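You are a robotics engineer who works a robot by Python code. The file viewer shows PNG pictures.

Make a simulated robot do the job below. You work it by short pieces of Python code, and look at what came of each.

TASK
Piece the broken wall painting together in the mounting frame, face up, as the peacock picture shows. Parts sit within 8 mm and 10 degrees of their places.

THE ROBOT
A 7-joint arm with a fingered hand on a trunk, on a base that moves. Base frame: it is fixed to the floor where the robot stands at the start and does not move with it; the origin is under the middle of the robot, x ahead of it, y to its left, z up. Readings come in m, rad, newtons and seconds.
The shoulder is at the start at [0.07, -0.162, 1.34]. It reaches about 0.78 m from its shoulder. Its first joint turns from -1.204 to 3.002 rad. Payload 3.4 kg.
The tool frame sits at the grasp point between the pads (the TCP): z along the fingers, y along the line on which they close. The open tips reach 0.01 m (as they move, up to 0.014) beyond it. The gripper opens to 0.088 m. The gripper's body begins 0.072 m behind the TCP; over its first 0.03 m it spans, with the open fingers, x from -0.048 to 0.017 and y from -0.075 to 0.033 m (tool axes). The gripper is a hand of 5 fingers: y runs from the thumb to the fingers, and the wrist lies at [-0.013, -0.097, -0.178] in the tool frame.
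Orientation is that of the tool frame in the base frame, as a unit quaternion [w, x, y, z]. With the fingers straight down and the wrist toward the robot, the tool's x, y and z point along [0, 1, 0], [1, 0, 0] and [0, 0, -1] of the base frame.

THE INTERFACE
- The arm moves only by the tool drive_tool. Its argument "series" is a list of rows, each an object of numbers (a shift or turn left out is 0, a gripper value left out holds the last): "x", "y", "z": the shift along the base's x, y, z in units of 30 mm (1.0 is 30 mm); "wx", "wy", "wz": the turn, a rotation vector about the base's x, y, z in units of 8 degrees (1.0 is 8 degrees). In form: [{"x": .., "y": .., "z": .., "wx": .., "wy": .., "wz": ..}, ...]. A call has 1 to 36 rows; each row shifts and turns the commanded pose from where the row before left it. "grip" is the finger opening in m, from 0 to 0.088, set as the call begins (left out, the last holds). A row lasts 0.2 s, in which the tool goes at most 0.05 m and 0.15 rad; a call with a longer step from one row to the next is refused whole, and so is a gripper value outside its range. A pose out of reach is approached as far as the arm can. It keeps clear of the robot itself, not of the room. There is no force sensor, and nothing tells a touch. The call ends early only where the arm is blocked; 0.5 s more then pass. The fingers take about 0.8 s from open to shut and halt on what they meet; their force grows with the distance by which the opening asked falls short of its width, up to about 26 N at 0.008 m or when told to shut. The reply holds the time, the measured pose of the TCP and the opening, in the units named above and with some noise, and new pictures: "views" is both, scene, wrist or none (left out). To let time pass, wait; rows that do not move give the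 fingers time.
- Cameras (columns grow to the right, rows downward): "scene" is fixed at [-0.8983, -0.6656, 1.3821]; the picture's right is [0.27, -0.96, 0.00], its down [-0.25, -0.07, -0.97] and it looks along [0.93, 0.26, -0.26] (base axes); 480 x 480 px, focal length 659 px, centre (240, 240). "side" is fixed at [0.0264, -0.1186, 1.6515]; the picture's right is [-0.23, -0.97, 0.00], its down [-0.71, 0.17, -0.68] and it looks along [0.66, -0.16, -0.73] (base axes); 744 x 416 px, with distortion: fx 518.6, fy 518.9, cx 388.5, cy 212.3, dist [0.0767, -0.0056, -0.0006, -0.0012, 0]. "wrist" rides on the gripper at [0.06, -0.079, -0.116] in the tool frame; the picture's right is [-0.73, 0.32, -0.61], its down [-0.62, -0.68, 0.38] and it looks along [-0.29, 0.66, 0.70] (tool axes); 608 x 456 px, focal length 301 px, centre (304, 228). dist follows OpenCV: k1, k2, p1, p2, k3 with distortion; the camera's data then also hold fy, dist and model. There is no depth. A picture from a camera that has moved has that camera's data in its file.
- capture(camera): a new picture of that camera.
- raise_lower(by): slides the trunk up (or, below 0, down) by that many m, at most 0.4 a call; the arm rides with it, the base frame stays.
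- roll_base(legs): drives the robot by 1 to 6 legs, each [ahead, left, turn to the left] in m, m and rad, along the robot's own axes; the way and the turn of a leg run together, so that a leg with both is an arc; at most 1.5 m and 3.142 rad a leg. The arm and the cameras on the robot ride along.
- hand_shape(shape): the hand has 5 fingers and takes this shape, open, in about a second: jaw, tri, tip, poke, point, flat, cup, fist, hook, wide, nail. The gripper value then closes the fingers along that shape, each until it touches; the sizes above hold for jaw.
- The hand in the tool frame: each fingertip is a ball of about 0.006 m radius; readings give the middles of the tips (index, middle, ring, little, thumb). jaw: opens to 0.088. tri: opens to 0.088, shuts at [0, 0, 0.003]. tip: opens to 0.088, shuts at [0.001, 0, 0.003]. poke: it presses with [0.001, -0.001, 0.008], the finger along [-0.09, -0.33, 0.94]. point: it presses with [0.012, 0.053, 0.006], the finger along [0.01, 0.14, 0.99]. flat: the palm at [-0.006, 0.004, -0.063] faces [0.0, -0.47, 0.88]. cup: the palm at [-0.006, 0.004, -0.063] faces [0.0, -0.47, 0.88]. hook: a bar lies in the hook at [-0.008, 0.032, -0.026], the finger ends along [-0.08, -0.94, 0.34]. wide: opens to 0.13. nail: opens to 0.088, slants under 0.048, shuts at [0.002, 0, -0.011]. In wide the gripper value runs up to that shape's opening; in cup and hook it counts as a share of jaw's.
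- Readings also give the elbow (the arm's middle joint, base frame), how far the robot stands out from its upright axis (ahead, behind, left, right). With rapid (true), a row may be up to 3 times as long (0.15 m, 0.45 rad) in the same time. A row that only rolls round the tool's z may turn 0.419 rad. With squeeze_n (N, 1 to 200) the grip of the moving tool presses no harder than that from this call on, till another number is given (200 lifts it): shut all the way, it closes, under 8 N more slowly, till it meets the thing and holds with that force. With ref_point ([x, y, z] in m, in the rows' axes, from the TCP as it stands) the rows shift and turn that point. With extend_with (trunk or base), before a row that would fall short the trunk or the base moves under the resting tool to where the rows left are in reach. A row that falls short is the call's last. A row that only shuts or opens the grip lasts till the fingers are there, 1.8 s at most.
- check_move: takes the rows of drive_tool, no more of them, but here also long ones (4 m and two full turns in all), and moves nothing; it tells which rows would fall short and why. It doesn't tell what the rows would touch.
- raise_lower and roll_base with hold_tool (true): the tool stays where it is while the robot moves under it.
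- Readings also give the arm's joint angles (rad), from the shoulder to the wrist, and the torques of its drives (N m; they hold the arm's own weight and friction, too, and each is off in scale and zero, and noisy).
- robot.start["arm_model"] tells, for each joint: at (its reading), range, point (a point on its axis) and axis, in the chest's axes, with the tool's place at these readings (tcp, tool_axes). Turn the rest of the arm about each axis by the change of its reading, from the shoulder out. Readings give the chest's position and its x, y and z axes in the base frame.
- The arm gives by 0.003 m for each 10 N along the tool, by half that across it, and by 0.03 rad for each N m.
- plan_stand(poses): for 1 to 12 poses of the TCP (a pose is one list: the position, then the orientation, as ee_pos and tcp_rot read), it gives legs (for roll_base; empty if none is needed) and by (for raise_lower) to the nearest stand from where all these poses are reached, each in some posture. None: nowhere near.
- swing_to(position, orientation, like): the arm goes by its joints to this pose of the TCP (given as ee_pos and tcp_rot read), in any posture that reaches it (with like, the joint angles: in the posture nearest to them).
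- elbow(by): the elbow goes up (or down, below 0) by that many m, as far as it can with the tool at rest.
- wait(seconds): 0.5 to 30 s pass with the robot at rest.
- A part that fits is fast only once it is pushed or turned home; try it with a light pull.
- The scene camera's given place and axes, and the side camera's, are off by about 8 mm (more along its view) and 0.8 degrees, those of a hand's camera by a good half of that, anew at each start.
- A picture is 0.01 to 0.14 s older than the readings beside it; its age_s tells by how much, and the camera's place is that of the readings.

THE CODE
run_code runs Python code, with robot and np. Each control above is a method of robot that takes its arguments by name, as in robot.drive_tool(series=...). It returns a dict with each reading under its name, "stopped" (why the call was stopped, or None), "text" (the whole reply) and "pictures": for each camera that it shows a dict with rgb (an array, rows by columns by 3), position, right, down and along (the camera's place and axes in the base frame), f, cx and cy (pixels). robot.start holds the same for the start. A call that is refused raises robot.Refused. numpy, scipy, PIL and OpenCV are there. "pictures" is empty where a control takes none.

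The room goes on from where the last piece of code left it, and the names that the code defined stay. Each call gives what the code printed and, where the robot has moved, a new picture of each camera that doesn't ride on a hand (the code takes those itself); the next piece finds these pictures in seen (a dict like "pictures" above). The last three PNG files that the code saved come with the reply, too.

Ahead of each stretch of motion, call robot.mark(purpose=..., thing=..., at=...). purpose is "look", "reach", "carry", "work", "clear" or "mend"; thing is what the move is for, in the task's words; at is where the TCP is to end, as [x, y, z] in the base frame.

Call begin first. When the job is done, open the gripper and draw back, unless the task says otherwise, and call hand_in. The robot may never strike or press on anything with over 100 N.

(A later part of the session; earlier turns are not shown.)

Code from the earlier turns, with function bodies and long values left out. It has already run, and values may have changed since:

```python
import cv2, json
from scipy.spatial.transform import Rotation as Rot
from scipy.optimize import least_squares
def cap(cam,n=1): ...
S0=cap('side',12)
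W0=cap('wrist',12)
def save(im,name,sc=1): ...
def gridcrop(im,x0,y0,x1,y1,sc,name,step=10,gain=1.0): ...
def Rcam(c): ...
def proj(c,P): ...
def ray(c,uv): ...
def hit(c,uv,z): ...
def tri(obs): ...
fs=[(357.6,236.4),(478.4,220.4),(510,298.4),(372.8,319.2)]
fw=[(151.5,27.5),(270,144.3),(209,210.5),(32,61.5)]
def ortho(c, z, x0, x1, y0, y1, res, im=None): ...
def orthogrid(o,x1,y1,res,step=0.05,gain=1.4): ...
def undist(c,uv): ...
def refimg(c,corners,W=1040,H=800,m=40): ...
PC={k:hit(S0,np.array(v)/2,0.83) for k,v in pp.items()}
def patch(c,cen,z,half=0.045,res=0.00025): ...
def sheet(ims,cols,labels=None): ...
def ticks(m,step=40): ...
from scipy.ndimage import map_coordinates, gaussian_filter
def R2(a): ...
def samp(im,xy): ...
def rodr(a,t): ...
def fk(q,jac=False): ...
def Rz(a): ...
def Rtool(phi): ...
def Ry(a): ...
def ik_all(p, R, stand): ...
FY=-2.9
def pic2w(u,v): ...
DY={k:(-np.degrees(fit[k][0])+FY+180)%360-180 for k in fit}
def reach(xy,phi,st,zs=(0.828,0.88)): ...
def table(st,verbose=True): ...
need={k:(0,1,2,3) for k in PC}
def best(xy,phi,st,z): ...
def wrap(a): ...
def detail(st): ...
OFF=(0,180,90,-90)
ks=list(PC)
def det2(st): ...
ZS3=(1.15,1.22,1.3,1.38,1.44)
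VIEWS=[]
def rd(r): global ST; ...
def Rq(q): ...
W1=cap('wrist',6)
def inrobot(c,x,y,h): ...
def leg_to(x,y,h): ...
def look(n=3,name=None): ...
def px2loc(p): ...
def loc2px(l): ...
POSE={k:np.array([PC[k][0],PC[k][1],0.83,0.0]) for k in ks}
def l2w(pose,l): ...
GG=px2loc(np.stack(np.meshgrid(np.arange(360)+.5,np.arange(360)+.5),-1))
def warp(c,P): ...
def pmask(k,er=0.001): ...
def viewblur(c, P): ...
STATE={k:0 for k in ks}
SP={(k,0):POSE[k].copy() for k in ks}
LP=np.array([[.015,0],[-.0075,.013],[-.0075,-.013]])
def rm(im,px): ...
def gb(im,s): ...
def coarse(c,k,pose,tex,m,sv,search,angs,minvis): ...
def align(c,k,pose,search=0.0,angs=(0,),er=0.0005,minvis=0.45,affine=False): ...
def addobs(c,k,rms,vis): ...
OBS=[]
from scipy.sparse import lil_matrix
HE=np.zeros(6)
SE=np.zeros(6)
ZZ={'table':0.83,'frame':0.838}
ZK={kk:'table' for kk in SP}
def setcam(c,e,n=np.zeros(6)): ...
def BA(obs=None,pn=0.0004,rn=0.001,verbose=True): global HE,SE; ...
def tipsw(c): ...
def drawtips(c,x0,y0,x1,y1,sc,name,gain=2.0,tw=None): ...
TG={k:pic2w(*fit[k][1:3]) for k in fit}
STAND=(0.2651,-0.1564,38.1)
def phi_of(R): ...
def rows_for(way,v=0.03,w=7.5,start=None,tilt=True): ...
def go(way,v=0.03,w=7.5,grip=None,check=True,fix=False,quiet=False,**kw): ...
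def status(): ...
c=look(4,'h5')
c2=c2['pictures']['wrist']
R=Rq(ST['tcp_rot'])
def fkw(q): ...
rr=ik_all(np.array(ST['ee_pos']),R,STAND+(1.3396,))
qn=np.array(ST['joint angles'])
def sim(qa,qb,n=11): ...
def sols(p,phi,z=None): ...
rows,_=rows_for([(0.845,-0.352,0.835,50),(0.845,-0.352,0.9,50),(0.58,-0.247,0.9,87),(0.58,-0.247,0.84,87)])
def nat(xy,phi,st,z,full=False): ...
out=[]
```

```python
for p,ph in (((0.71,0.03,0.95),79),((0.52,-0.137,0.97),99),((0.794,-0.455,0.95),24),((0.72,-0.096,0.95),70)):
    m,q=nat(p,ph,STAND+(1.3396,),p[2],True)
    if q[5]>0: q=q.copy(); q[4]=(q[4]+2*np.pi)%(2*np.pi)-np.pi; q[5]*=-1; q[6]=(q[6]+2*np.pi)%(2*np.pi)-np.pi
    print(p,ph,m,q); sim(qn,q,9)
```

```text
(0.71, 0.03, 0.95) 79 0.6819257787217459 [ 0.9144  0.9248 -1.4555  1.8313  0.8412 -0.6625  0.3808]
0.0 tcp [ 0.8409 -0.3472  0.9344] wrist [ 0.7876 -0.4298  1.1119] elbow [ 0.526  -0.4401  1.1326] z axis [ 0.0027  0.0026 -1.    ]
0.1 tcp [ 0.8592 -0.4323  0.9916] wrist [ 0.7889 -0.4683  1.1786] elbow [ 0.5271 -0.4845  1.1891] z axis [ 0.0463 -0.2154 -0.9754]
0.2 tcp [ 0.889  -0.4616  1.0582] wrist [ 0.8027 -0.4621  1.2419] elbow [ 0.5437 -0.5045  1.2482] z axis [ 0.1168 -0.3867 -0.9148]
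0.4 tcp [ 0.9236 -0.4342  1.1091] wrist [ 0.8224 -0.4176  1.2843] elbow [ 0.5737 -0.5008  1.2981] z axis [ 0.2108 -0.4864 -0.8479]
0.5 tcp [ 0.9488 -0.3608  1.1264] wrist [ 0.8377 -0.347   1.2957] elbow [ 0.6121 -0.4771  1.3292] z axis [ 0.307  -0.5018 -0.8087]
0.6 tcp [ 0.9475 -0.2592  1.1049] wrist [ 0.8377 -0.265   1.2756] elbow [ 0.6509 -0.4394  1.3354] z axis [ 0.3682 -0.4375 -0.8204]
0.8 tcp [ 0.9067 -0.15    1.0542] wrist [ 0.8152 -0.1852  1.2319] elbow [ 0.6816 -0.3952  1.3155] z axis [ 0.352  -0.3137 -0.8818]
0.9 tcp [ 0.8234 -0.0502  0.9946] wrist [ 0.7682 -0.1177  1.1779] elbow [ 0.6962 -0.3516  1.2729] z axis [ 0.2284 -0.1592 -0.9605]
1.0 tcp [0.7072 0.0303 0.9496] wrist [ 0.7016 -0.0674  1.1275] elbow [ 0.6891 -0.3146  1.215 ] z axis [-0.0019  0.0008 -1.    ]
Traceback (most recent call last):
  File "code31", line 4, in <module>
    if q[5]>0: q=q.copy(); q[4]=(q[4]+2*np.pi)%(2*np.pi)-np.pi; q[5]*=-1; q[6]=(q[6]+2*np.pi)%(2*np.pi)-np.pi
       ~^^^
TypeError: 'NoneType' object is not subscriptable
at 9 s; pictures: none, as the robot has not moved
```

```python
def natq(p,ph,zc=None):
    m,q=nat(p,ph,STAND+(zc or ST['chest position'][2],),p[2],True)
    if q[5]>0: q=q.copy(); q[4]=(q[4]+2*np.pi)%(2*np.pi)-np.pi; q[5]*=-1; q[6]=(q[6]+2*np.pi)%(2*np.pi)-np.pi
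    return q
for tgt in [(0.64,-0.42,1.02,60),(0.62,-0.36,1.0,70)]:
    rows,_=rows_for([tgt]); print(robot.check_move(series=rows)['text'][:200])
    so=[x for x in sols(tgt[:3],tgt[3]) if x[1][5]<0]
    for x in so: print(x)
    alt=[x for x in so if x[1][1]>1.57]
    for x in (alt[0],alt[-1]):
        sim(x[1],natq((0.71,0.03,0.95),79),7)
```

```text
every row is in reach
fingertips at the last pose, as now bent (base frame): [[0.655, -0.382, 1.015], [0.667, -0.389, 1.015], [0.656, -0.436, 1.066], [0.664, -0.442, 1.071], [0.62, -0.456, 1.016]]
(75, array([-1.0634,  0.4636,  1.1525,  1.9975,  1.6451, -1.2606, -1.055 ]), np.float64(0.0884807861040966))
(105, array([ 1.6544,  2.4911, -2.0974,  1.9975,  1.945 , -0.8034, -1.1753]), np.float64(0.07449162424470801))
(112, array([ 1.5424,  2.4396, -2.1101,  1.9975,  2.0556, -0.6967, -1.247 ]), np.float64(0.126053558642226))
(120, array([ 1.4261,  2.3872, -2.1154,  1.9975,  2.1956, -0.5969, -1.3495]), np.float64(0.17841025543784683))
(128, array([ 1.3039,  2.3348, -2.1122,  1.9975,  2.3789, -0.5082, -1.4964]), np.float64(0.23086986552850375))
(135, array([ 1.1743,  2.283 , -2.0991,  1.9975,  2.6212, -0.4376, -1.703 ]), np.float64(0.24115511653180066))
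0.0 tcp [ 0.6373 -0.4196  1.0198] wrist [ 0.6002 -0.5101  1.1976] elbow [ 0.3631 -0.541   1.3061] z axis [-0.0014  0.0014 -1.    ]
0.2 tcp [ 0.6954 -0.4155  1.0302] wrist [ 0.6693 -0.4723  1.2234] elbow [ 0.4433 -0.5461  1.3348] z axis [-0.0234 -0.1924 -0.981 ]
0.3 tcp [ 0.7516 -0.3744  1.0307] wrist [ 0.7255 -0.4086  1.2291] elbow [ 0.5232 -0.528   1.3465] z axis [ 0.0127 -0.3137 -0.9494]
0.5 tcp [ 0.7907 -0.2989  1.0173] wrist [ 0.76   -0.3275  1.2159] elbow [ 0.5946 -0.4906  1.3383] z axis [ 0.0702 -0.3476 -0.935 ]
0.7 tcp [ 0.7996 -0.1979  0.9926] wrist [ 0.7676 -0.2381  1.189 ] elbow [ 0.6497 -0.4387  1.3107] z axis [ 0.1082 -0.2961 -0.949 ]
0.8 tcp [ 0.7712 -0.0839  0.9659] wrist [ 0.7471 -0.1492  1.1565] elbow [ 0.6825 -0.3782  1.2675] z axis [ 0.0911 -0.1728 -0.9807]
1.0 tcp [0.7072 0.0303 0.9496] wrist [ 0.7016 -0.0674  1.1275] elbow [ 0.6891 -0.3146  1.215 ] z axis [-0.0019  0.0008 -1.    ]
0.0 tcp [ 0.6374 -0.4195  1.0198] wrist [ 0.6002 -0.5101  1.1976] elbow [ 0.4326 -0.5415  1.3972] z axis [-0.0014  0.0015 -1.    ]
0.2 tcp [ 0.6656 -0.3743  1.0017] wrist [ 0.6619 -0.4586  1.1863] elbow [ 0.5016 -0.5324  1.3808] z axis [-0.0983 -0.0606 -0.9933]
0.3 tcp [ 0.6911 -0.3208  0.9813] wrist [ 0.7077 -0.3915  1.1708] elbow [ 0.5641 -0.509   1.3565] z axis [-0.1391 -0.1434 -0.9799]
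0.5 tcp [ 0.7124 -0.2543  0.9611] wrist [ 0.7346 -0.3136  1.1539] elbow [ 0.6165 -0.4732  1.3258] z axis [-0.1244 -0.2042 -0.971 ]
0.7 tcp [ 0.7252 -0.1721  0.9453] wrist [ 0.7417 -0.2302  1.139 ] elbow [ 0.656  -0.427   1.2903] z axis [-0.077  -0.21   -0.9747]
0.8 tcp [ 0.7245 -0.0753  0.9394] wrist [ 0.7297 -0.1466  1.1293] elbow [ 0.6806 -0.3732  1.2525] z axis [-0.0273 -0.1428 -0.9894]
1.0 tcp [0.7072 0.0303 0.9496] wrist [ 0.7016 -0.0674  1.1275] elbow [ 0.6891 -0.3146  1.215 ] z axis [-0.0019  0.0008 -1.    ]
every row is in reach
fingertips at the last pose, as now bent (base frame): [[0.628, -0.32, 0.995], [0.641, -0.325, 0.995], [0.638, -0.374, 1.046], [0.647, -0.378, 1.051], [0.607, -0.399, 0.996]]
(75, array([-1.0184,  0.4425,  1.0022,  2.1403,  1.5506, -1.2557, -1.0632]), np.float64(0.13348337694902535))
(105, array([ 1.7153,  2.4525, -2.23  ,  2.1403,  1.7725, -0.7704, -1.1148]), np.float64(0.11314889923402349))
(112, array([ 1.6042,  2.3875, -2.2337,  2.1403,  1.8541, -0.6519, -1.1596]), np.float64(0.17815143959604063))
(120, array([ 1.4858,  2.3226, -2.227 ,  2.1403,  1.9614, -0.5367, -1.2316]), np.float64(0.24304170412067494))
(128, array([ 1.3578,  2.2588, -2.2078,  2.1403,  2.114 , -0.4277, -1.35  ]), np.float64(0.3068637995297956))
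(135, array([ 1.2168,  2.1972, -2.1733,  2.1403,  2.3499, -0.3309, -1.5525]), np.float64(0.36841928086162623))
(142, array([ 1.0591,  2.1395, -2.12  ,  2.1403,  2.7292, -0.2608, -1.8988]), np.float64(0.13310518759491297))
0.0 tcp [ 0.6173 -0.3596  0.9998] wrist [ 0.5964 -0.4552  1.1776] elbow [ 0.3751 -0.5406  1.2901] z axis [-0.0017  0.0011 -1.    ]
0.2 tcp [ 0.6742 -0.3733  1.0106] wrist [ 0.6569 -0.4317  1.2042] elbow [ 0.4522 -0.5448  1.3235] z axis [ 0.0024 -0.2013 -0.9795]
0.3 tcp [ 0.7315 -0.3456  1.0156] wrist [ 0.7091 -0.3809  1.2142] elbow [ 0.5294 -0.5258  1.3394] z axis [ 0.0513 -0.3189 -0.9464]
0.5 tcp [ 0.7731 -0.28    1.008 ] wrist [ 0.7436 -0.3102  1.2065] elbow [ 0.5986 -0.4876  1.3346] z axis [ 0.1089 -0.3451 -0.9322]
0.7 tcp [ 0.7859 -0.1866  0.9886] wrist [ 0.7545 -0.2287  1.1846] elbow [ 0.652  -0.4358  1.3093] z axis [ 0.1374 -0.2885 -0.9476]
0.8 tcp [ 0.7632 -0.0787  0.9653] wrist [ 0.7396 -0.1454  1.1556] elbow [ 0.6834 -0.3763  1.2673] z axis [ 0.1055 -0.166  -0.9805]
1.0 tcp [0.7072 0.0303 0.9496] wrist [ 0.7016 -0.0674  1.1275] elbow [ 0.6891 -0.3146  1.215 ] z axis [-0.0019  0.0008 -1.    ]
0.0 tcp [ 0.6173 -0.3596  0.9997] wrist [ 0.5965 -0.4552  1.1775] elbow [ 0.4786 -0.5352  1.3981] z axis [-0.0017  0.0013 -1.    ]
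0.2 tcp [ 0.6361 -0.3132  0.9844] wrist [ 0.6461 -0.4101  1.1624] elbow [ 0.536  -0.5211  1.3734] z axis [-0.0886 -0.0035 -0.9961]
0.3 tcp [ 0.6526 -0.2648  0.9672] wrist [ 0.6845 -0.3524  1.1474] elbow [ 0.5869 -0.4958  1.3445] z axis [-0.1434 -0.055  -0.9881]
0.5 tcp [ 0.6701 -0.2094  0.9505] wrist [ 0.7094 -0.2853  1.1346] elbow [ 0.629  -0.4608  1.3126] z axis [-0.1466 -0.1152 -0.9825]
0.7 tcp [ 0.6876 -0.1423  0.9385] wrist [ 0.7201 -0.2129  1.126 ] elbow [ 0.6608 -0.4176  1.2793] z axis [-0.1074 -0.1426 -0.9839]
0.8 tcp [ 0.7012 -0.0614  0.9364] wrist [ 0.7169 -0.139   1.1233] elbow [ 0.681  -0.3682  1.2462] z axis [-0.0511 -0.1086 -0.9928]
1.0 tcp [0.7072 0.0303 0.9496] wrist [ 0.7016 -0.0674  1.1275] elbow [ 0.6891 -0.3146  1.215 ] z axis [-0.0019  0.0008 -1.    ]
at 9 s; pictures: scene, side
```

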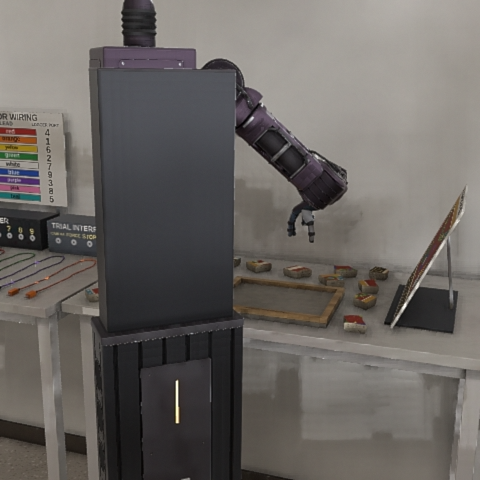

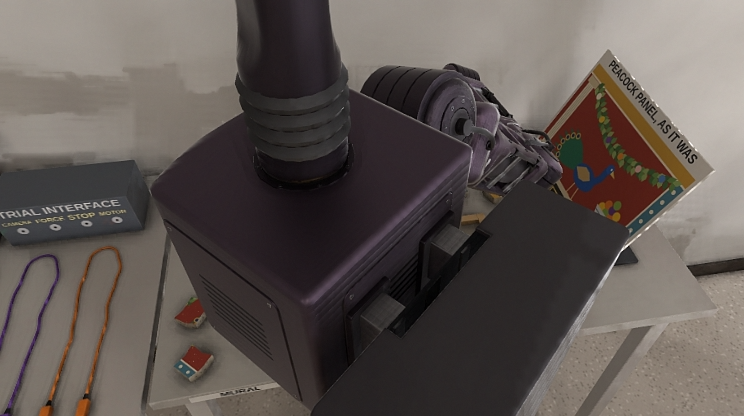

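```python
hm70=np.zeros((456,608),np.uint8)
cv2.fillPoly(hm70,[np.array([(306,226),(325,202),(355,184),(412,166),(460,168),(608,220),(608,456),(530,456),(462,385),(445,355),(390,385),(365,395),(322,410),(275,404),(256,395),(256,368),(285,348),(335,320),(345,285),(385,250),(345,262),(328,258),(322,246),(308,242)])],1)
VIEWS[-1]['hmask']=hm70
def look(n=3,name=None,mask=None):
    ps=[robot.capture(camera='wrist')['pictures']['wrist'] for i in range(n)]
    c=dict(ps[-1]); c['rgb']=np.mean([p['rgb'].astype(np.float32) for p in ps],0)
    c['tcp']=np.array(ST['ee_pos']); c['R']=Rq(ST['tcp_rot']); c['tips']=np.array(ST['fingertips']); c['q']=np.array(ST['joint angles']); c['name']=name
    c['grip']=ST['grip_width']; c['chest']=np.array(ST['chest position']); c['chestR']=np.array(ST['chest axes']).T
    c['raw']=(np.mean([p['position'] for p in ps],0),Rcam(c)); c['hmask']=hm70 if mask is None else mask
    c['drift']=np.ptp([p['position'] for p in ps],axis=0).max()
    print(name,'cam in tool',(c['R'].T@(c['raw'][0]-c['tcp']))*1000,'drift',c['drift'])
    setcam(c,HE); VIEWS.append(c); return c
robot.mark(purpose='mend',thing='the arm posture, by way of the mounting frame',at=[0.64,-0.42,1.0])
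go([(0.64,-0.42,1.0,60)])
c=look(4,'frame1'); save(c['rgb']*1.4,'a.png',2)
```

```text
t 11.2 pos [0.6399, -0.4202, 0.9986] err mm [-0.1 -0.2 -1.4] phi 60.2 tilt [0.25 0.05] grip 0.0707 stopped None 
   q [1.73, 2.494, -2.152, 1.967, 1.89, -0.812, -1.176] elbow [0.3622, -0.5376, 1.2854] chest z 1.337 tips [[0.007, 0.0411, 0.0045], [-0.007, 0.0409, 0.0035], [0.0002, -0.0411, 0.0028]]
frame1 cam in tool [  58.1038  -78.4397 -114.2283] drift 0.0
at 11 s; pictures: scene, side, a.png
```

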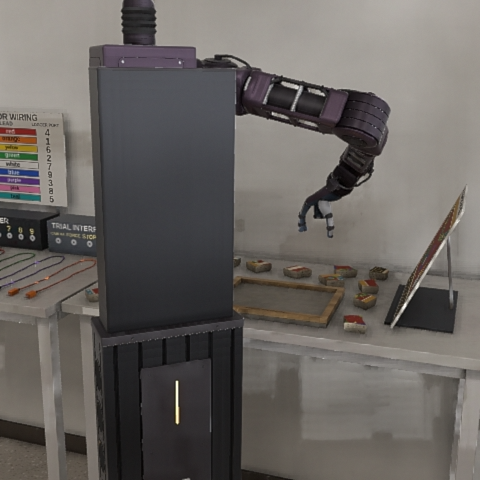

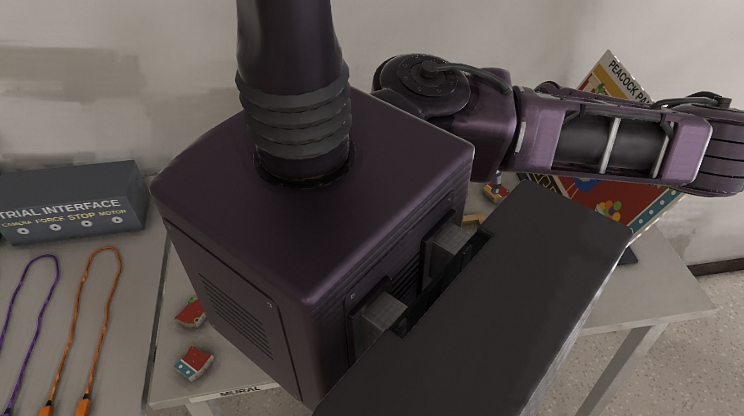

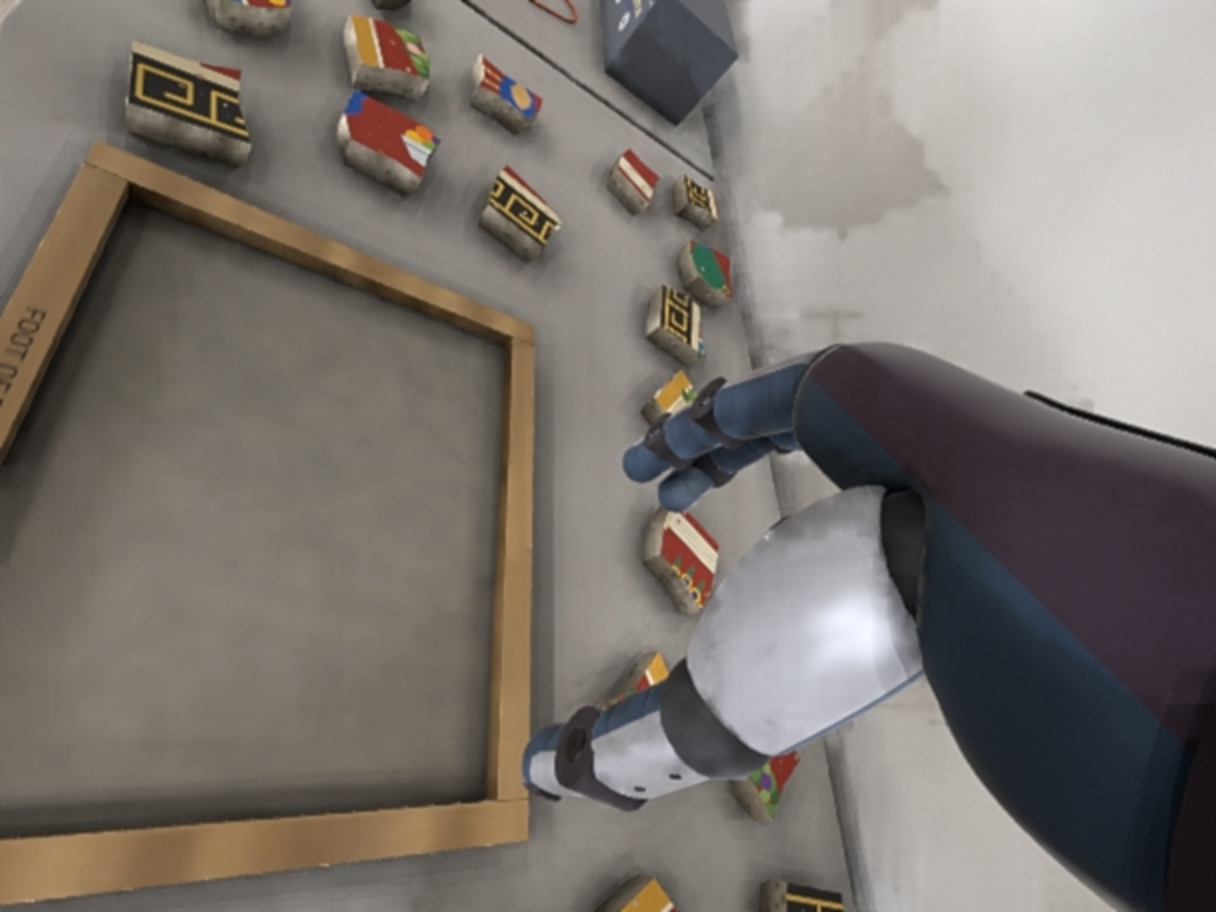

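```python
def observe(c,kl=None,search=0.008,maxd=0.62,minv=0.7,verbose=True):
    for k in (kl or ks):
        g=POSE[k]
        if g is None or np.linalg.norm(g[:3]-c['position'])>maxd: continue
        im,ok=warp(c,l2w(g,GG[::4,::4]))
        if ok[pmask(k)[::4,::4]].mean()>minv:
            p,rms,vis=align(c,k,g,search=search,affine=True)
            if p is not None and np.abs(align.A).max()<0.09:
                if verbose: print(c['name'],k,np.round((p-g)*[1000,1000,1000,57.3],2),round(rms,1),round(vis,2),np.round(align.A.ravel()[[0,3,1]],3))
                addobs(c,k,rms,vis)
for c in VIEWS[-2:]:
    setcam(c,HE); observe(c)
BA()
```

```text
h5 1 [ 4.24 11.4   0.    0.99] 11.3 0.67 [ 0.024 -0.    -0.001]
h5 2 [4.31 9.01 0.   0.37] 5.2 1.0 [ 0.024 -0.007 -0.008]
h5 3 [ 2.88  7.2   0.   -0.12] 14.9 1.0 [-0.003  0.017 -0.   ]
h5 4 [ 2.59  4.95  0.   -0.02] 8.8 1.0 [0.027 0.03  0.   ]
h5 5 [ 1.9   2.28  0.   -0.32] 9.2 1.0 [0.017 0.025 0.014]
frame1 3 [8.62 5.98 0.   0.26] 11.9 1.0 [-0.023 -0.011  0.007]
frame1 13 [8.1  5.82 0.   0.02] 11.8 1.0 [-0.024 -0.004  0.003]
frame1 14 [ 8.18  5.25  0.   -1.13] 8.2 1.0 [-0.021 -0.03   0.002]
frame1 15 [ 7.78  6.11  0.   -0.18] 6.5 1.0 [ 0.004 -0.008 -0.004]
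frame1 16 [7.96 5.76 0.   0.27] 6.3 1.0 [-0.017 -0.017  0.003]
frame1 19 [7.6  5.8  0.   0.31] 11.7 1.0 [ 0.    -0.005 -0.004]
rms 0.530733563480251 HE [-2.0099 -3.4223  1.3304 -5.6942  4.2709 -7.0741] sd [2.3093 1.6606 2.6688 1.403  1.3467 1.5699]
SE [-3.5343 -1.1922 -3.8435  6.1431 -7.2526  2.4438] z [0.8378 0.8458] [0.0037 0.0106]
w0 [-0.0968  0.1683 -0.0501  0.4271 -0.0238  0.343 ]
w1 [ 0.1922 -0.0564 -0.0832 -0.0828 -0.1332 -0.1776]
stand [ 0.3089 -0.529  -0.3593 -1.5299 -0.5178 -0.9887]
side [-0.0088 -0.003  -0.0096  0.0427 -0.0504  0.017 ]
h5 [-0.0014  0.3229  1.18    2.503  -0.334   0.5815]
frame1 [-0.423   0.0599 -0.6741 -1.4337  1.096   0.0975]
at 11 s; pictures: none, as the robot has not moved
```

```python
RCT=np.mean([c['raw'][1]@c['R'] for c in VIEWS],0); U,_,Vt=np.linalg.svd(RCT); RCT=U@Vt   # raw camera axes in tool
PCT=np.array([0.0597,-0.0795,-0.1155])
for c in VIEWS:
    c['rawcam']=c['raw']
    print(c['name'],(c['R'].T@(c['raw'][0]-c['tcp']))*1000,Rot.from_matrix(RCT.T@c['raw'][1]@c['R']).as_rotvec()*1000)
for c in VIEWS: c['raw']=(c['tcp']+c['R']@PCT,RCT@c['R'].T)
BA(pn=0.001,rn=0.002)
for c in VIEWS: c['raw']=c['rawcam']
BA(pn=0.001,rn=0.002)
drawtips(VIEWS[-1],295,195,395,270,10,'a.png'); drawtips(VIEWS[-1],235,335,335,425,10,'b.png',1.4)
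```

```text
w0 [  59.8477  -80.9224 -114.7299] [-1.0252 -0.1805  1.1626]
w1 [  59.7604  -80.8065 -115.1809] [1.2768 0.8613 0.2952]
stand [  58.5488  -78.3769 -114.6263] [-0.3222 -2.0187 -0.4166]
h5 [  61.0539  -80.4602 -116.3195] [ 0.0796  1.7294 -0.2435]
frame1 [  58.1038  -78.4397 -114.2283] [-0.009  -0.3915 -0.7977]
rms 0.36972128055083164 HE [-0.7482  1.4957  0.107  -5.1166  1.0987 -8.2774] sd [2.496  2.0601 2.8639 2.2217 2.0012 2.5151]
SE [ 0.9041  1.6619 -8.3722  2.7908 -6.7162  0.6406] z [0.8363 0.8443] [0.0037 0.0107]
w0 [-0.6521  0.703  -0.4011  0.6852  1.3866  0.737 ]
w1 [ 0.7288 -0.1695 -0.5218 -0.3647 -0.7713 -0.0183]
stand [ 1.2735 -1.3531  0.9312 -2.0122 -2.4027 -1.2981]
side [ 0.0141  0.026  -0.1308  0.0775 -0.1866  0.0178]
h5 [-0.3317 -0.1206  1.5461  1.8818 -0.0841  0.4144]
frame1 [-1.0653  1.0337 -1.5477 -0.6077  1.9612 -0.5107]
rms 0.3876026186369892 HE [-1.6422 -0.7449  0.6592 -5.3989  1.765  -7.924 ] sd [2.4967 2.0604 2.8655 2.2233 2.0016 2.5152]
SE [-1.0945  1.4799 -8.1764  3.7027 -6.4662  1.0436] z [0.8359 0.8439] [0.0037 0.0107]
w0 [-0.3224  0.6354 -0.4594  0.4531  0.2906 -0.0623]
w1 [ 0.516  -0.3645 -0.0889  0.058   0.1166 -0.4507]
stand [ 0.9365 -1.2484 -0.0869 -1.62   -1.6823 -0.7615]
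side [-0.0171  0.0231 -0.1278  0.1029 -0.1796  0.029 ]
h5 [ 0.0755  0.1962  2.905   2.3449 -0.6509  0.652 ]
frame1 [-1.3082  0.7348 -2.2286 -1.6767  2.07   -0.0243]
[316.1618 223.1809] [211.6176 281.8086]
[333.9268 237.2943] [389.268  422.9432]
[272.1612 365.2993] [-228.388  1702.9932]
[316.1618 223.1809] [  811.6176 -1118.1914]
[333.9268 237.2943] [ 989.268  -977.0568]
[272.1612 365.2993] [371.612  302.9932]
at 11 s; pictures: a.png, b.png
```

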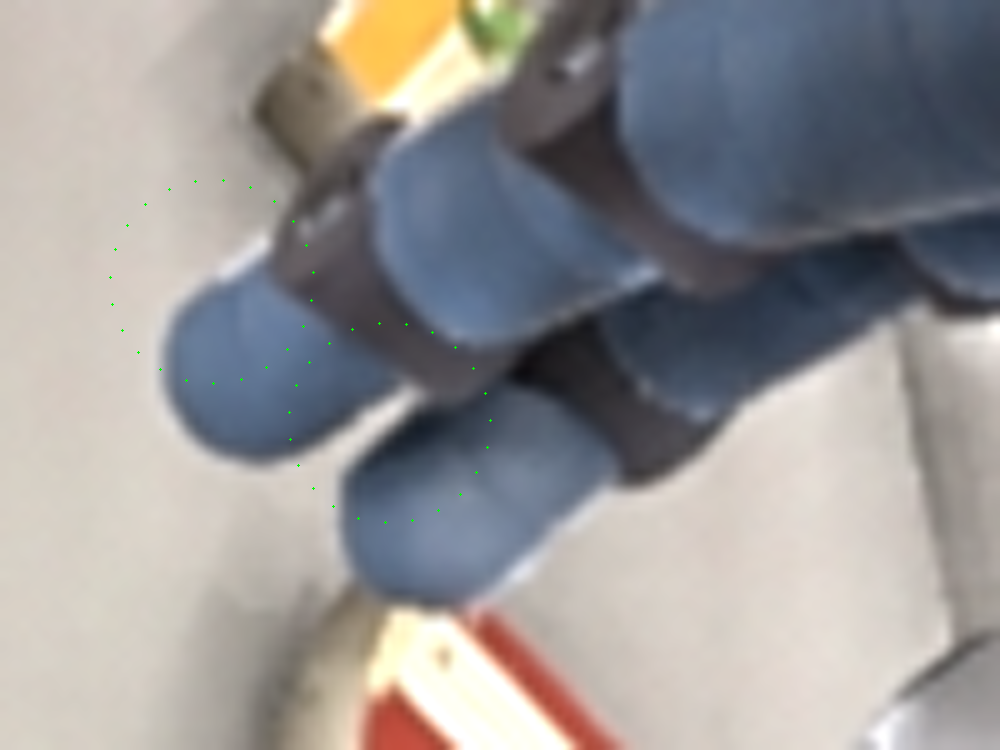

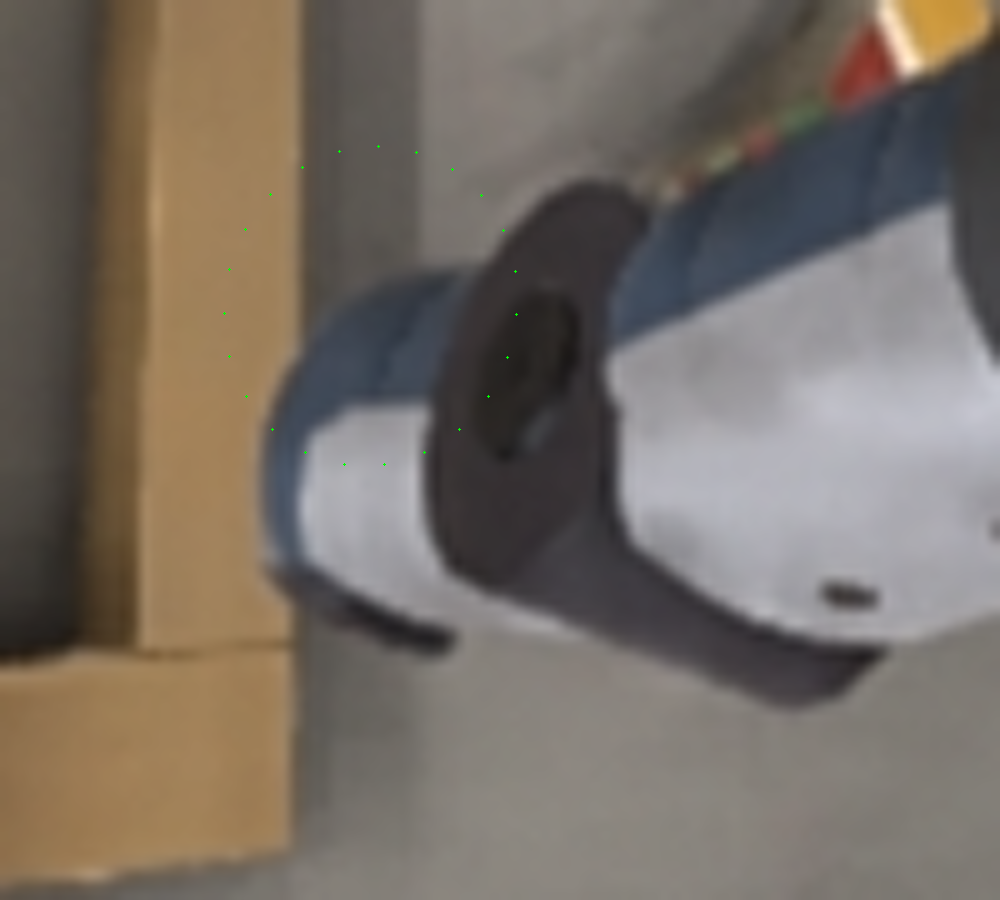

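```python
TIPOBS=[((0.007,0.0494,0.002),(326.1,221.5),0.7),((-0.0068,0.0496,0.0029),(342.1,236.4),0.7),((-0.0005,-0.05,0.0009),(271.5,405),2.5),
        ((0.007,0.0411,0.0045),(320.9,231.6),0.7),((-0.007,0.0409,0.0035),(338.4,246.6),0.7),((0.0002,-0.0411,0.0028),(277.5,380),2.5)]
def toolcam(e):
    c={'f':301.1,'cx':304.,'cy':228.,'raw':(PCT,RCT)}; setcam(c,e); return c
def tipres(e):
    c=toolcam(e); return np.concatenate([(proj(c,np.array(P))-uv)/sg for P,uv,sg in TIPOBS])
from scipy.optimize._numdiff import approx_derivative
def BA(obs=None,pn=0.0007,rn=0.002,verbose=True,last=8):
    global HE,SE
    obs=obs or OBS
    vs=[]
    for o in obs:
        if not any(o['c'] is v for v in vs): vs.append(o['c'])
    vi={id(v):i for i,v in enumerate(vs)}
    keys=sorted({(o['k'],o['st']) for o in obs}); ki={k:i for i,k in enumerate(keys)}
    nv=len(vs); o1=14; o2=o1+6*nv
    x0=np.r_[HE,SE,ZZ['table'],ZZ['frame'],np.concatenate([v.get('n',np.zeros(6)) for v in vs]),np.concatenate([SP[k][[0,1,3]] for k in keys])]
    def f(x):
        for i,v in enumerate(vs): setcam(v,x[6:12] if v is S0 else x[:6],x[o1+6*i:o1+6*i+6])
        out=[]
        for o in obs:
            kk=(o['k'],o['st']); p=x[o2+3*ki[kk]:o2+3*ki[kk]+3]; z=x[12] if ZK[kk]=='table' else x[13]
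            out.append(((proj(o['c'],l2w(np.array([p[0],p[1],z,p[2]]),LP))-o['uv'])/(0.25*o['sig'])).ravel())
        out+=[x[:3]/0.005,x[3:6]/0.008,x[6:9]/0.008,x[9:12]/0.012,[(x[13]-x[12]-0.008)/0.01],tipres(x[:6]),(x[o1:o2].reshape(-1,6)/([pn]*3+[rn]*3)).ravel()]
        return np.concatenate(out)
    r0=f(x0); S=lil_matrix((len(r0),len(x0)),dtype=int)
    for j,o in enumerate(obs):
        S[6*j:6*j+6,:14]=1; i=vi[id(o['c'])]; S[6*j:6*j+6,o1+6*i:o1+6*i+6]=1; i=ki[(o['k'],o['st'])]; S[6*j:6*j+6,o2+3*i:o2+3*i+3]=1
    b=6*len(obs); npri=13+2*len(TIPOBS); S[b:b+npri,:14]=1
    for i in range(6*nv): S[b+npri+i,o1+i]=1
    x=x0.copy()
    for it in range(5):
        r=f(x); J=approx_derivative(f,x,method='2-point',abs_step=1e-6,sparsity=S).toarray()
        w=np.ones(len(r)); w[:b]=1/(1+(r[:b]/(3 if it else 30))**2)
        H=J.T@(J*w[:,None]); d=-np.linalg.solve(H,J.T@(w*r)); x+=d
        if it>0 and np.abs(d).max()<3e-5: break
    r=f(x); sd=np.sqrt(np.diag(np.linalg.inv(H)))
    HE=x[:6].copy(); SE=x[6:12].copy(); ZZ['table']=x[12]; ZZ['frame']=x[13]
    for i,v in enumerate(vs): v['n']=x[o1+6*i:o1+6*i+6].copy()
    for kk in keys:
        p=x[o2+3*ki[kk]:o2+3*ki[kk]+3]; SP[kk]=np.array([p[0],p[1],ZZ[ZK[kk]],p[2]])
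        if kk[1]==STATE[kk[0]]: POSE[kk[0]]=SP[kk].copy()
    if verbose:
        print('cost %.1f'%(r@r),'rms',np.sqrt(np.mean(r[:b]**2)),'HE',HE*1000,'sd',sd[:6]*1000); print('SE',SE*1000,'z',x[12:14],sd[12:14],'tips',np.round(tipres(HE),1))
        for v in vs[-last:]: print(v['name'],'world mm',np.round(v['raw'][1].T@v['n'][:3]*1000,1),'mrad',np.round(v['raw'][1].T@v['n'][3:]*1000,1))
BA()
for c in VIEWS: c['raw']=(c['tcp']+c['R']@PCT,RCT@c['R'].T)
BA()
print(toolcam(HE)['position'])
```

```text
cost 107.6 rms 0.47113427859146056 HE [-4.5896 -4.4888  2.5688 -7.2816  3.0311 -5.7641] sd [0.3778 0.3777 1.0552 1.6773 1.7276 1.8833]
SE [-2.6556  2.8117 -3.822   4.0035 -4.2538  3.3947] z [0.8358 0.8438] [0.001  0.0101] tips [ 1.1 -0.6 -0.1 -1.   0.2  0.  -1.   1.  -0.5 -0.2 -0.3  0.3]
w0 world mm [-1.2 -0.2 -0.1] mrad [-0.1 -1.3  0.2]
w1 world mm [-0.2 -0.2  0.3] mrad [-0.4 -0.6  0.1]
stand world mm [0.2 0.5 0.7] mrad [-1.9  1.7  0. ]
side world mm [-0.  0.  0.] mrad [ 0.1 -0.1  0. ]
h5 world mm [ 1.8  0.8 -1.2] mrad [2.9 1.1 1.5]
frame1 world mm [-0.5 -0.9  0.3] mrad [-1.1 -0.6 -0.6]
cost 109.5 rms 0.4742303537136372 HE [-4.6463 -4.216   2.7278 -8.4477  2.5409 -4.6988] sd [0.3776 0.3766 1.0527 1.6765 1.7272 1.8839]
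SE [-0.5139  3.9652 -2.7995  2.4071 -2.4808  4.4831] z [0.8365 0.8445] [0.001  0.0101] tips [ 1.1 -0.7 -0.2 -1.1  0.1  0.  -1.1  0.8 -0.5 -0.3 -0.3  0.3]
w0 world mm [-1.6 -0.1 -0.3] mrad [-0.5 -2.9 -0.7]
w1 world mm [-0.7 -0.5  0.6] mrad [ 0.   0.  -0.3]
stand world mm [0.9 0.7 0.3] mrad [-2.4  2.7  0.3]
side world mm [-0.  0. -0.] mrad [ 0.1 -0.1 -0. ]
h5 world mm [ 1.1  0.9 -0.5] mrad [2.  0.6 0.8]
frame1 world mm [ 0.4 -0.9 -0.1] mrad [-0.2  0.1  1.6]
[ 0.0649 -0.0763 -0.1124]
at 11 s; pictures: none, as the robot has not moved
```

```python
for c in VIEWS: c['raw']=(0.5*(c['tcp']+c['R']@PCT+c['rawcam'][0]),c['rawcam'][1])
BA(verbose=False); print(HE*1000,ZZ)
VF=VIEWS[4]
print(tri([(S0,fs[0]),(W0,fw[0]),(W1,(115.3,123.5)),(VF,(256,169))]),tri([(S0,fs[1]),(W0,fw[1]),(W1,(230,293)),(VF,(249,399.5))]),tri([(S0,fs[2]),(W0,fw[2]),(W1,(45,427.5))]),tri([(S0,fs[3]),(W0,fw[3]),(VF,(64,90.5))]))
FR=np.array([0.602,-0.348,np.radians(-2.9),0.1015,0.1315,0.014,0.834])  # cx,cy,yaw,halfX,halfY,rail width,z
def frame_lines(F,n=24):
    out=[]
    for w_,tag in((0,'in'),(F[5],'out')):
        hx,hy=F[3]+w_,F[4]+w_; t=np.linspace(-.9,.9,n)
        for nm,loc,nr in (('top',np.c_[np.full(n,hx),t*F[4]],(1,0)),('foot',np.c_[np.full(n,-hx),t*F[4]],(-1,0)),('left',np.c_[t*F[3],np.full(n,hy)],(0,1)),('right',np.c_[t*F[3],np.full(n,-hy)],(0,-1))):
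            P=np.c_[loc@R2(F[2]).T+F[:2],np.full(n,F[6])]; N=np.r_[R2(F[2])@nr,0]*(1 if tag=='out' else -1)
            out.append((tag+nm,P,N))
    return out
def woodness(im): return im[...,0]-im[...,2]
def frame_edges(c,F,rng=4):
    E=[]; wd=gb(woodness(c['rgb']).astype(np.float32),0.5); H,W=wd.shape
    for li,(nm,P,N) in enumerate(frame_lines(F)):
        for j,p in enumerate(P):
            if (c['position']-p)@N>-0.01 or (p-c['position'])@c['along']<0.05: continue   # only silhouettes: the side face turned away
            uv=proj(c,p); d=proj(c,p+np.cross(N,[0,0,1])*0.001)-uv; d/=np.linalg.norm(d); n=np.array([-d[1],d[0]])
            if n@(proj(c,p+N*0.001)-uv)<0: n=-n
            if not(8<uv[0]<W-8 and 8<uv[1]<H-8): continue
            if c.get('hmask') is not None and c['hmask'][max(0,int(uv[1])-6):int(uv[1])+7,max(0,int(uv[0])-6):int(uv[0])+7].any(): continue
            ts=np.arange(-rng,rng+.01,.2); pts=uv+ts[:,None,None]*n+np.arange(-3,4)[None,:,None]*d
            pr=map_coordinates(wd,[pts[...,1]-.5,pts[...,0]-.5],order=1).mean(1)
            hi,lo=pr[:4].mean(),pr[-4:].mean()
            if hi-lo<20 or hi>90: continue
            t=ts[0]+np.clip((pr-lo)/(hi-lo),0,1)[:-1].sum()*.2
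            E.append((c,li,j,uv+t*n,n))
    return E
def fit_frame(views,F):
    for it in range(3):
        E=sum([frame_edges(c,F,4 if it<2 else 3) for c in views],[])
        def f(x):
            L=frame_lines(x); return np.array([(proj(c,L[li][1][j])-uv)@n for c,li,j,uv,n in E])
        r=least_squares(f,F,loss='soft_l1',f_scale=.3,x_scale=.001); F=r.x
    print(F,np.degrees(F[2]),'rms',r.fun.std(),len(E))
    L=frame_lines(F)
    for c in views: print(c['name'],{L[li][0]:round(float(np.mean([x for x,e in zip(r.fun,E) if e[0] is c and e[1]==li])),2) for li in {e[1] for e in E if e[0] is c}})
    return F
FR=fit_frame([W0,W1,VF,S0],FR)
gridcrop(VF['rgb'],30,10,290,200,5,'a.png',gain=1.8)
gridcrop(VIEWS[3]['rgb'],160,60,290,240,7,'b.png',gain=1.8)
```

```text
[-4.6492 -4.3544  2.6972 -7.8601  2.5855 -5.3127] {'table': np.float64(0.8361461268699958), 'frame': np.float64(0.8441461268699958)}
[ 0.7038 -0.2154  0.8372] [ 0.6911 -0.4719  0.8361] [ 0.4935 -0.4619  0.8378] [ 0.5065 -0.2057  0.8378]
[ 13.7545  -0.6859  -0.0463  13.2564  -0.1304 -26.2985   0.8371] -2.6544237730929012 rms 0.5507786205945887 25
w0 {'outtop': 0.05}
w1 {'outtop': 0.06}
frame1 {'inright': 0.03, 'outtop': -0.32}
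side {'infoot': 0.13, 'inleft': -0.0, 'outtop': -0.07}
at 11 s; pictures: a.png, b.png
```

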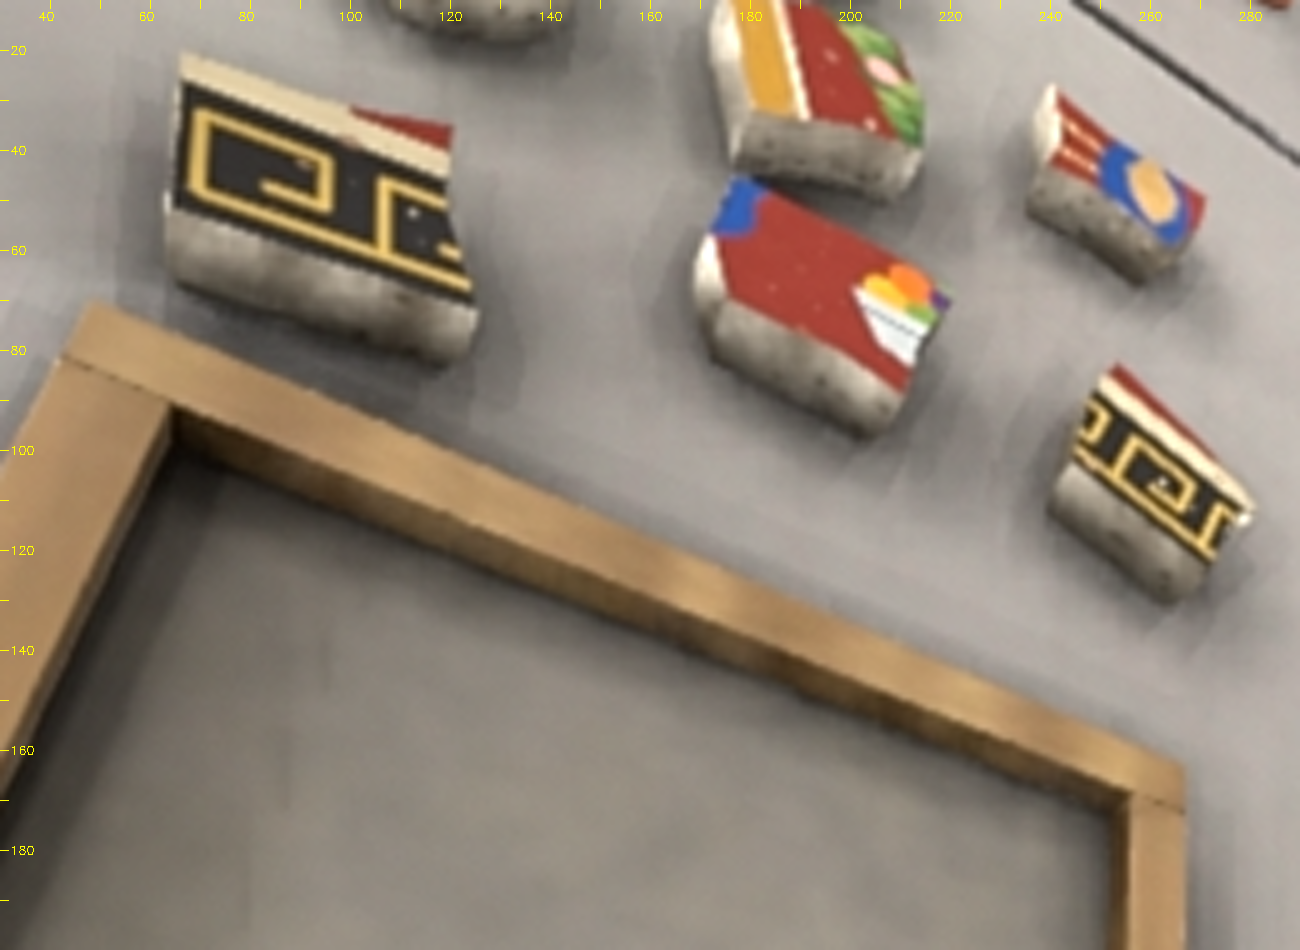

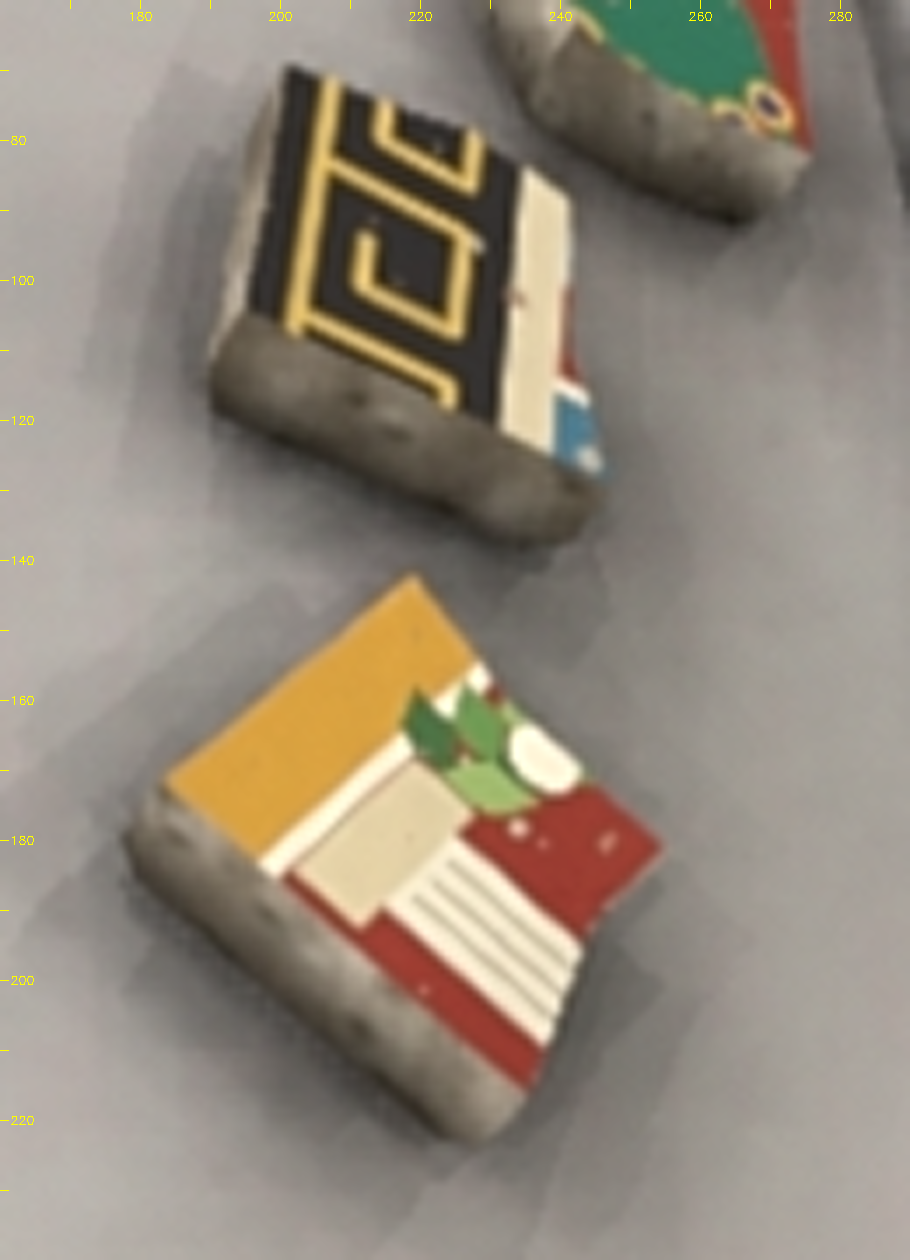

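```python
FR=np.array([0.5987,-0.3387,np.radians(-2.87),0.0988,0.1283,0.014,0.837])
FR=fit_frame([W0,W1,VF,S0],FR)
def drop_h(c,top,bot,z):
    P=hit(c,np.array(top,float),z); hs=np.linspace(0,0.04,401)
    e=np.linalg.norm(proj(c,P-np.outer(hs,[0,0,1]))-bot,axis=1); return hs[e.argmin()],e.min()
print('rim',drop_h(VF,(64.3,91),(68,101.5),FR[6]))
def vert_strip(c,P0,P1,h=0.035,res=0.0001,up=0.005):
    n=int(np.linalg.norm(P1-P0)/res); t=np.linspace(0,1,n)
    G=P0+(P1-P0)*t[None,:,None]+np.arange(up,-h,-res)[:,None,None]*np.array([0,0,-1.])*-1
    im,_=warp(c,G); im=np.clip(im*1.8,0,255).astype(np.uint8).copy()
    for i,mm in enumerate(np.arange(0,h*1000,5)):
        y=int((up*1000+mm)/1000/res); cv2.line(im,(0,y),(30,y),(0,255,0),1); cv2.putText(im,'%d'%mm,(32,y+4),0,.5,(0,255,0),1)
    return im
def f2w(X,Y,z=None): return np.r_[R2(FR[2])@[X,Y]+FR[:2],FR[6] if z is None else z]
a=vert_strip(VF,f2w(-0.03,FR[4]),f2w(0.03,FR[4]))
b=vert_strip(W0,f2w(-FR[3]-FR[5],0.03),f2w(-FR[3]-FR[5],-0.03))
A=hit(VF,np.array([63.2,51.6]),0.8361); B=hit(VF,np.array([124.5,70.5]),0.8361); u=(B-A)/np.linalg.norm(B-A)
cc=vert_strip(VF,A-u*0.005,A+u*0.055)
V5=VIEWS[3]; A=hit(V5,np.array([160+248/7,60+312/7]),0.8361); B=hit(V5,np.array([160+603/7,60+478/7]),0.8361); u=(B-A)/np.linalg.norm(B-A)
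d=vert_strip(V5,A-u*0.007,A+u*0.053)
save(sheet([x[:400,:599] for x in (a,b,cc,d)],2),'a.png')
```

```text
[ 0.5991 -0.3387 -0.0487  0.0992  0.1291  0.0161  0.8373] -2.7891153502869903 rms 0.17800123672499463 322
w0 {'infoot': -0.11, 'outtop': 0.03, 'outleft': 0.09, 'outright': -0.24}
w1 {'outtop': 0.0, 'outfoot': -1.12, 'outleft': 0.02, 'outright': -0.17}
frame1 {'outtop': -0.05, 'outfoot': -0.0, 'outleft': -0.08, 'outright': 0.48}
side {'infoot': 0.09, 'inleft': 0.05, 'outtop': 0.06, 'outright': -0.07}
rim (np.float64(0.0135), np.float64(4.522434942016575))
at 11 s; pictures: a.png
```

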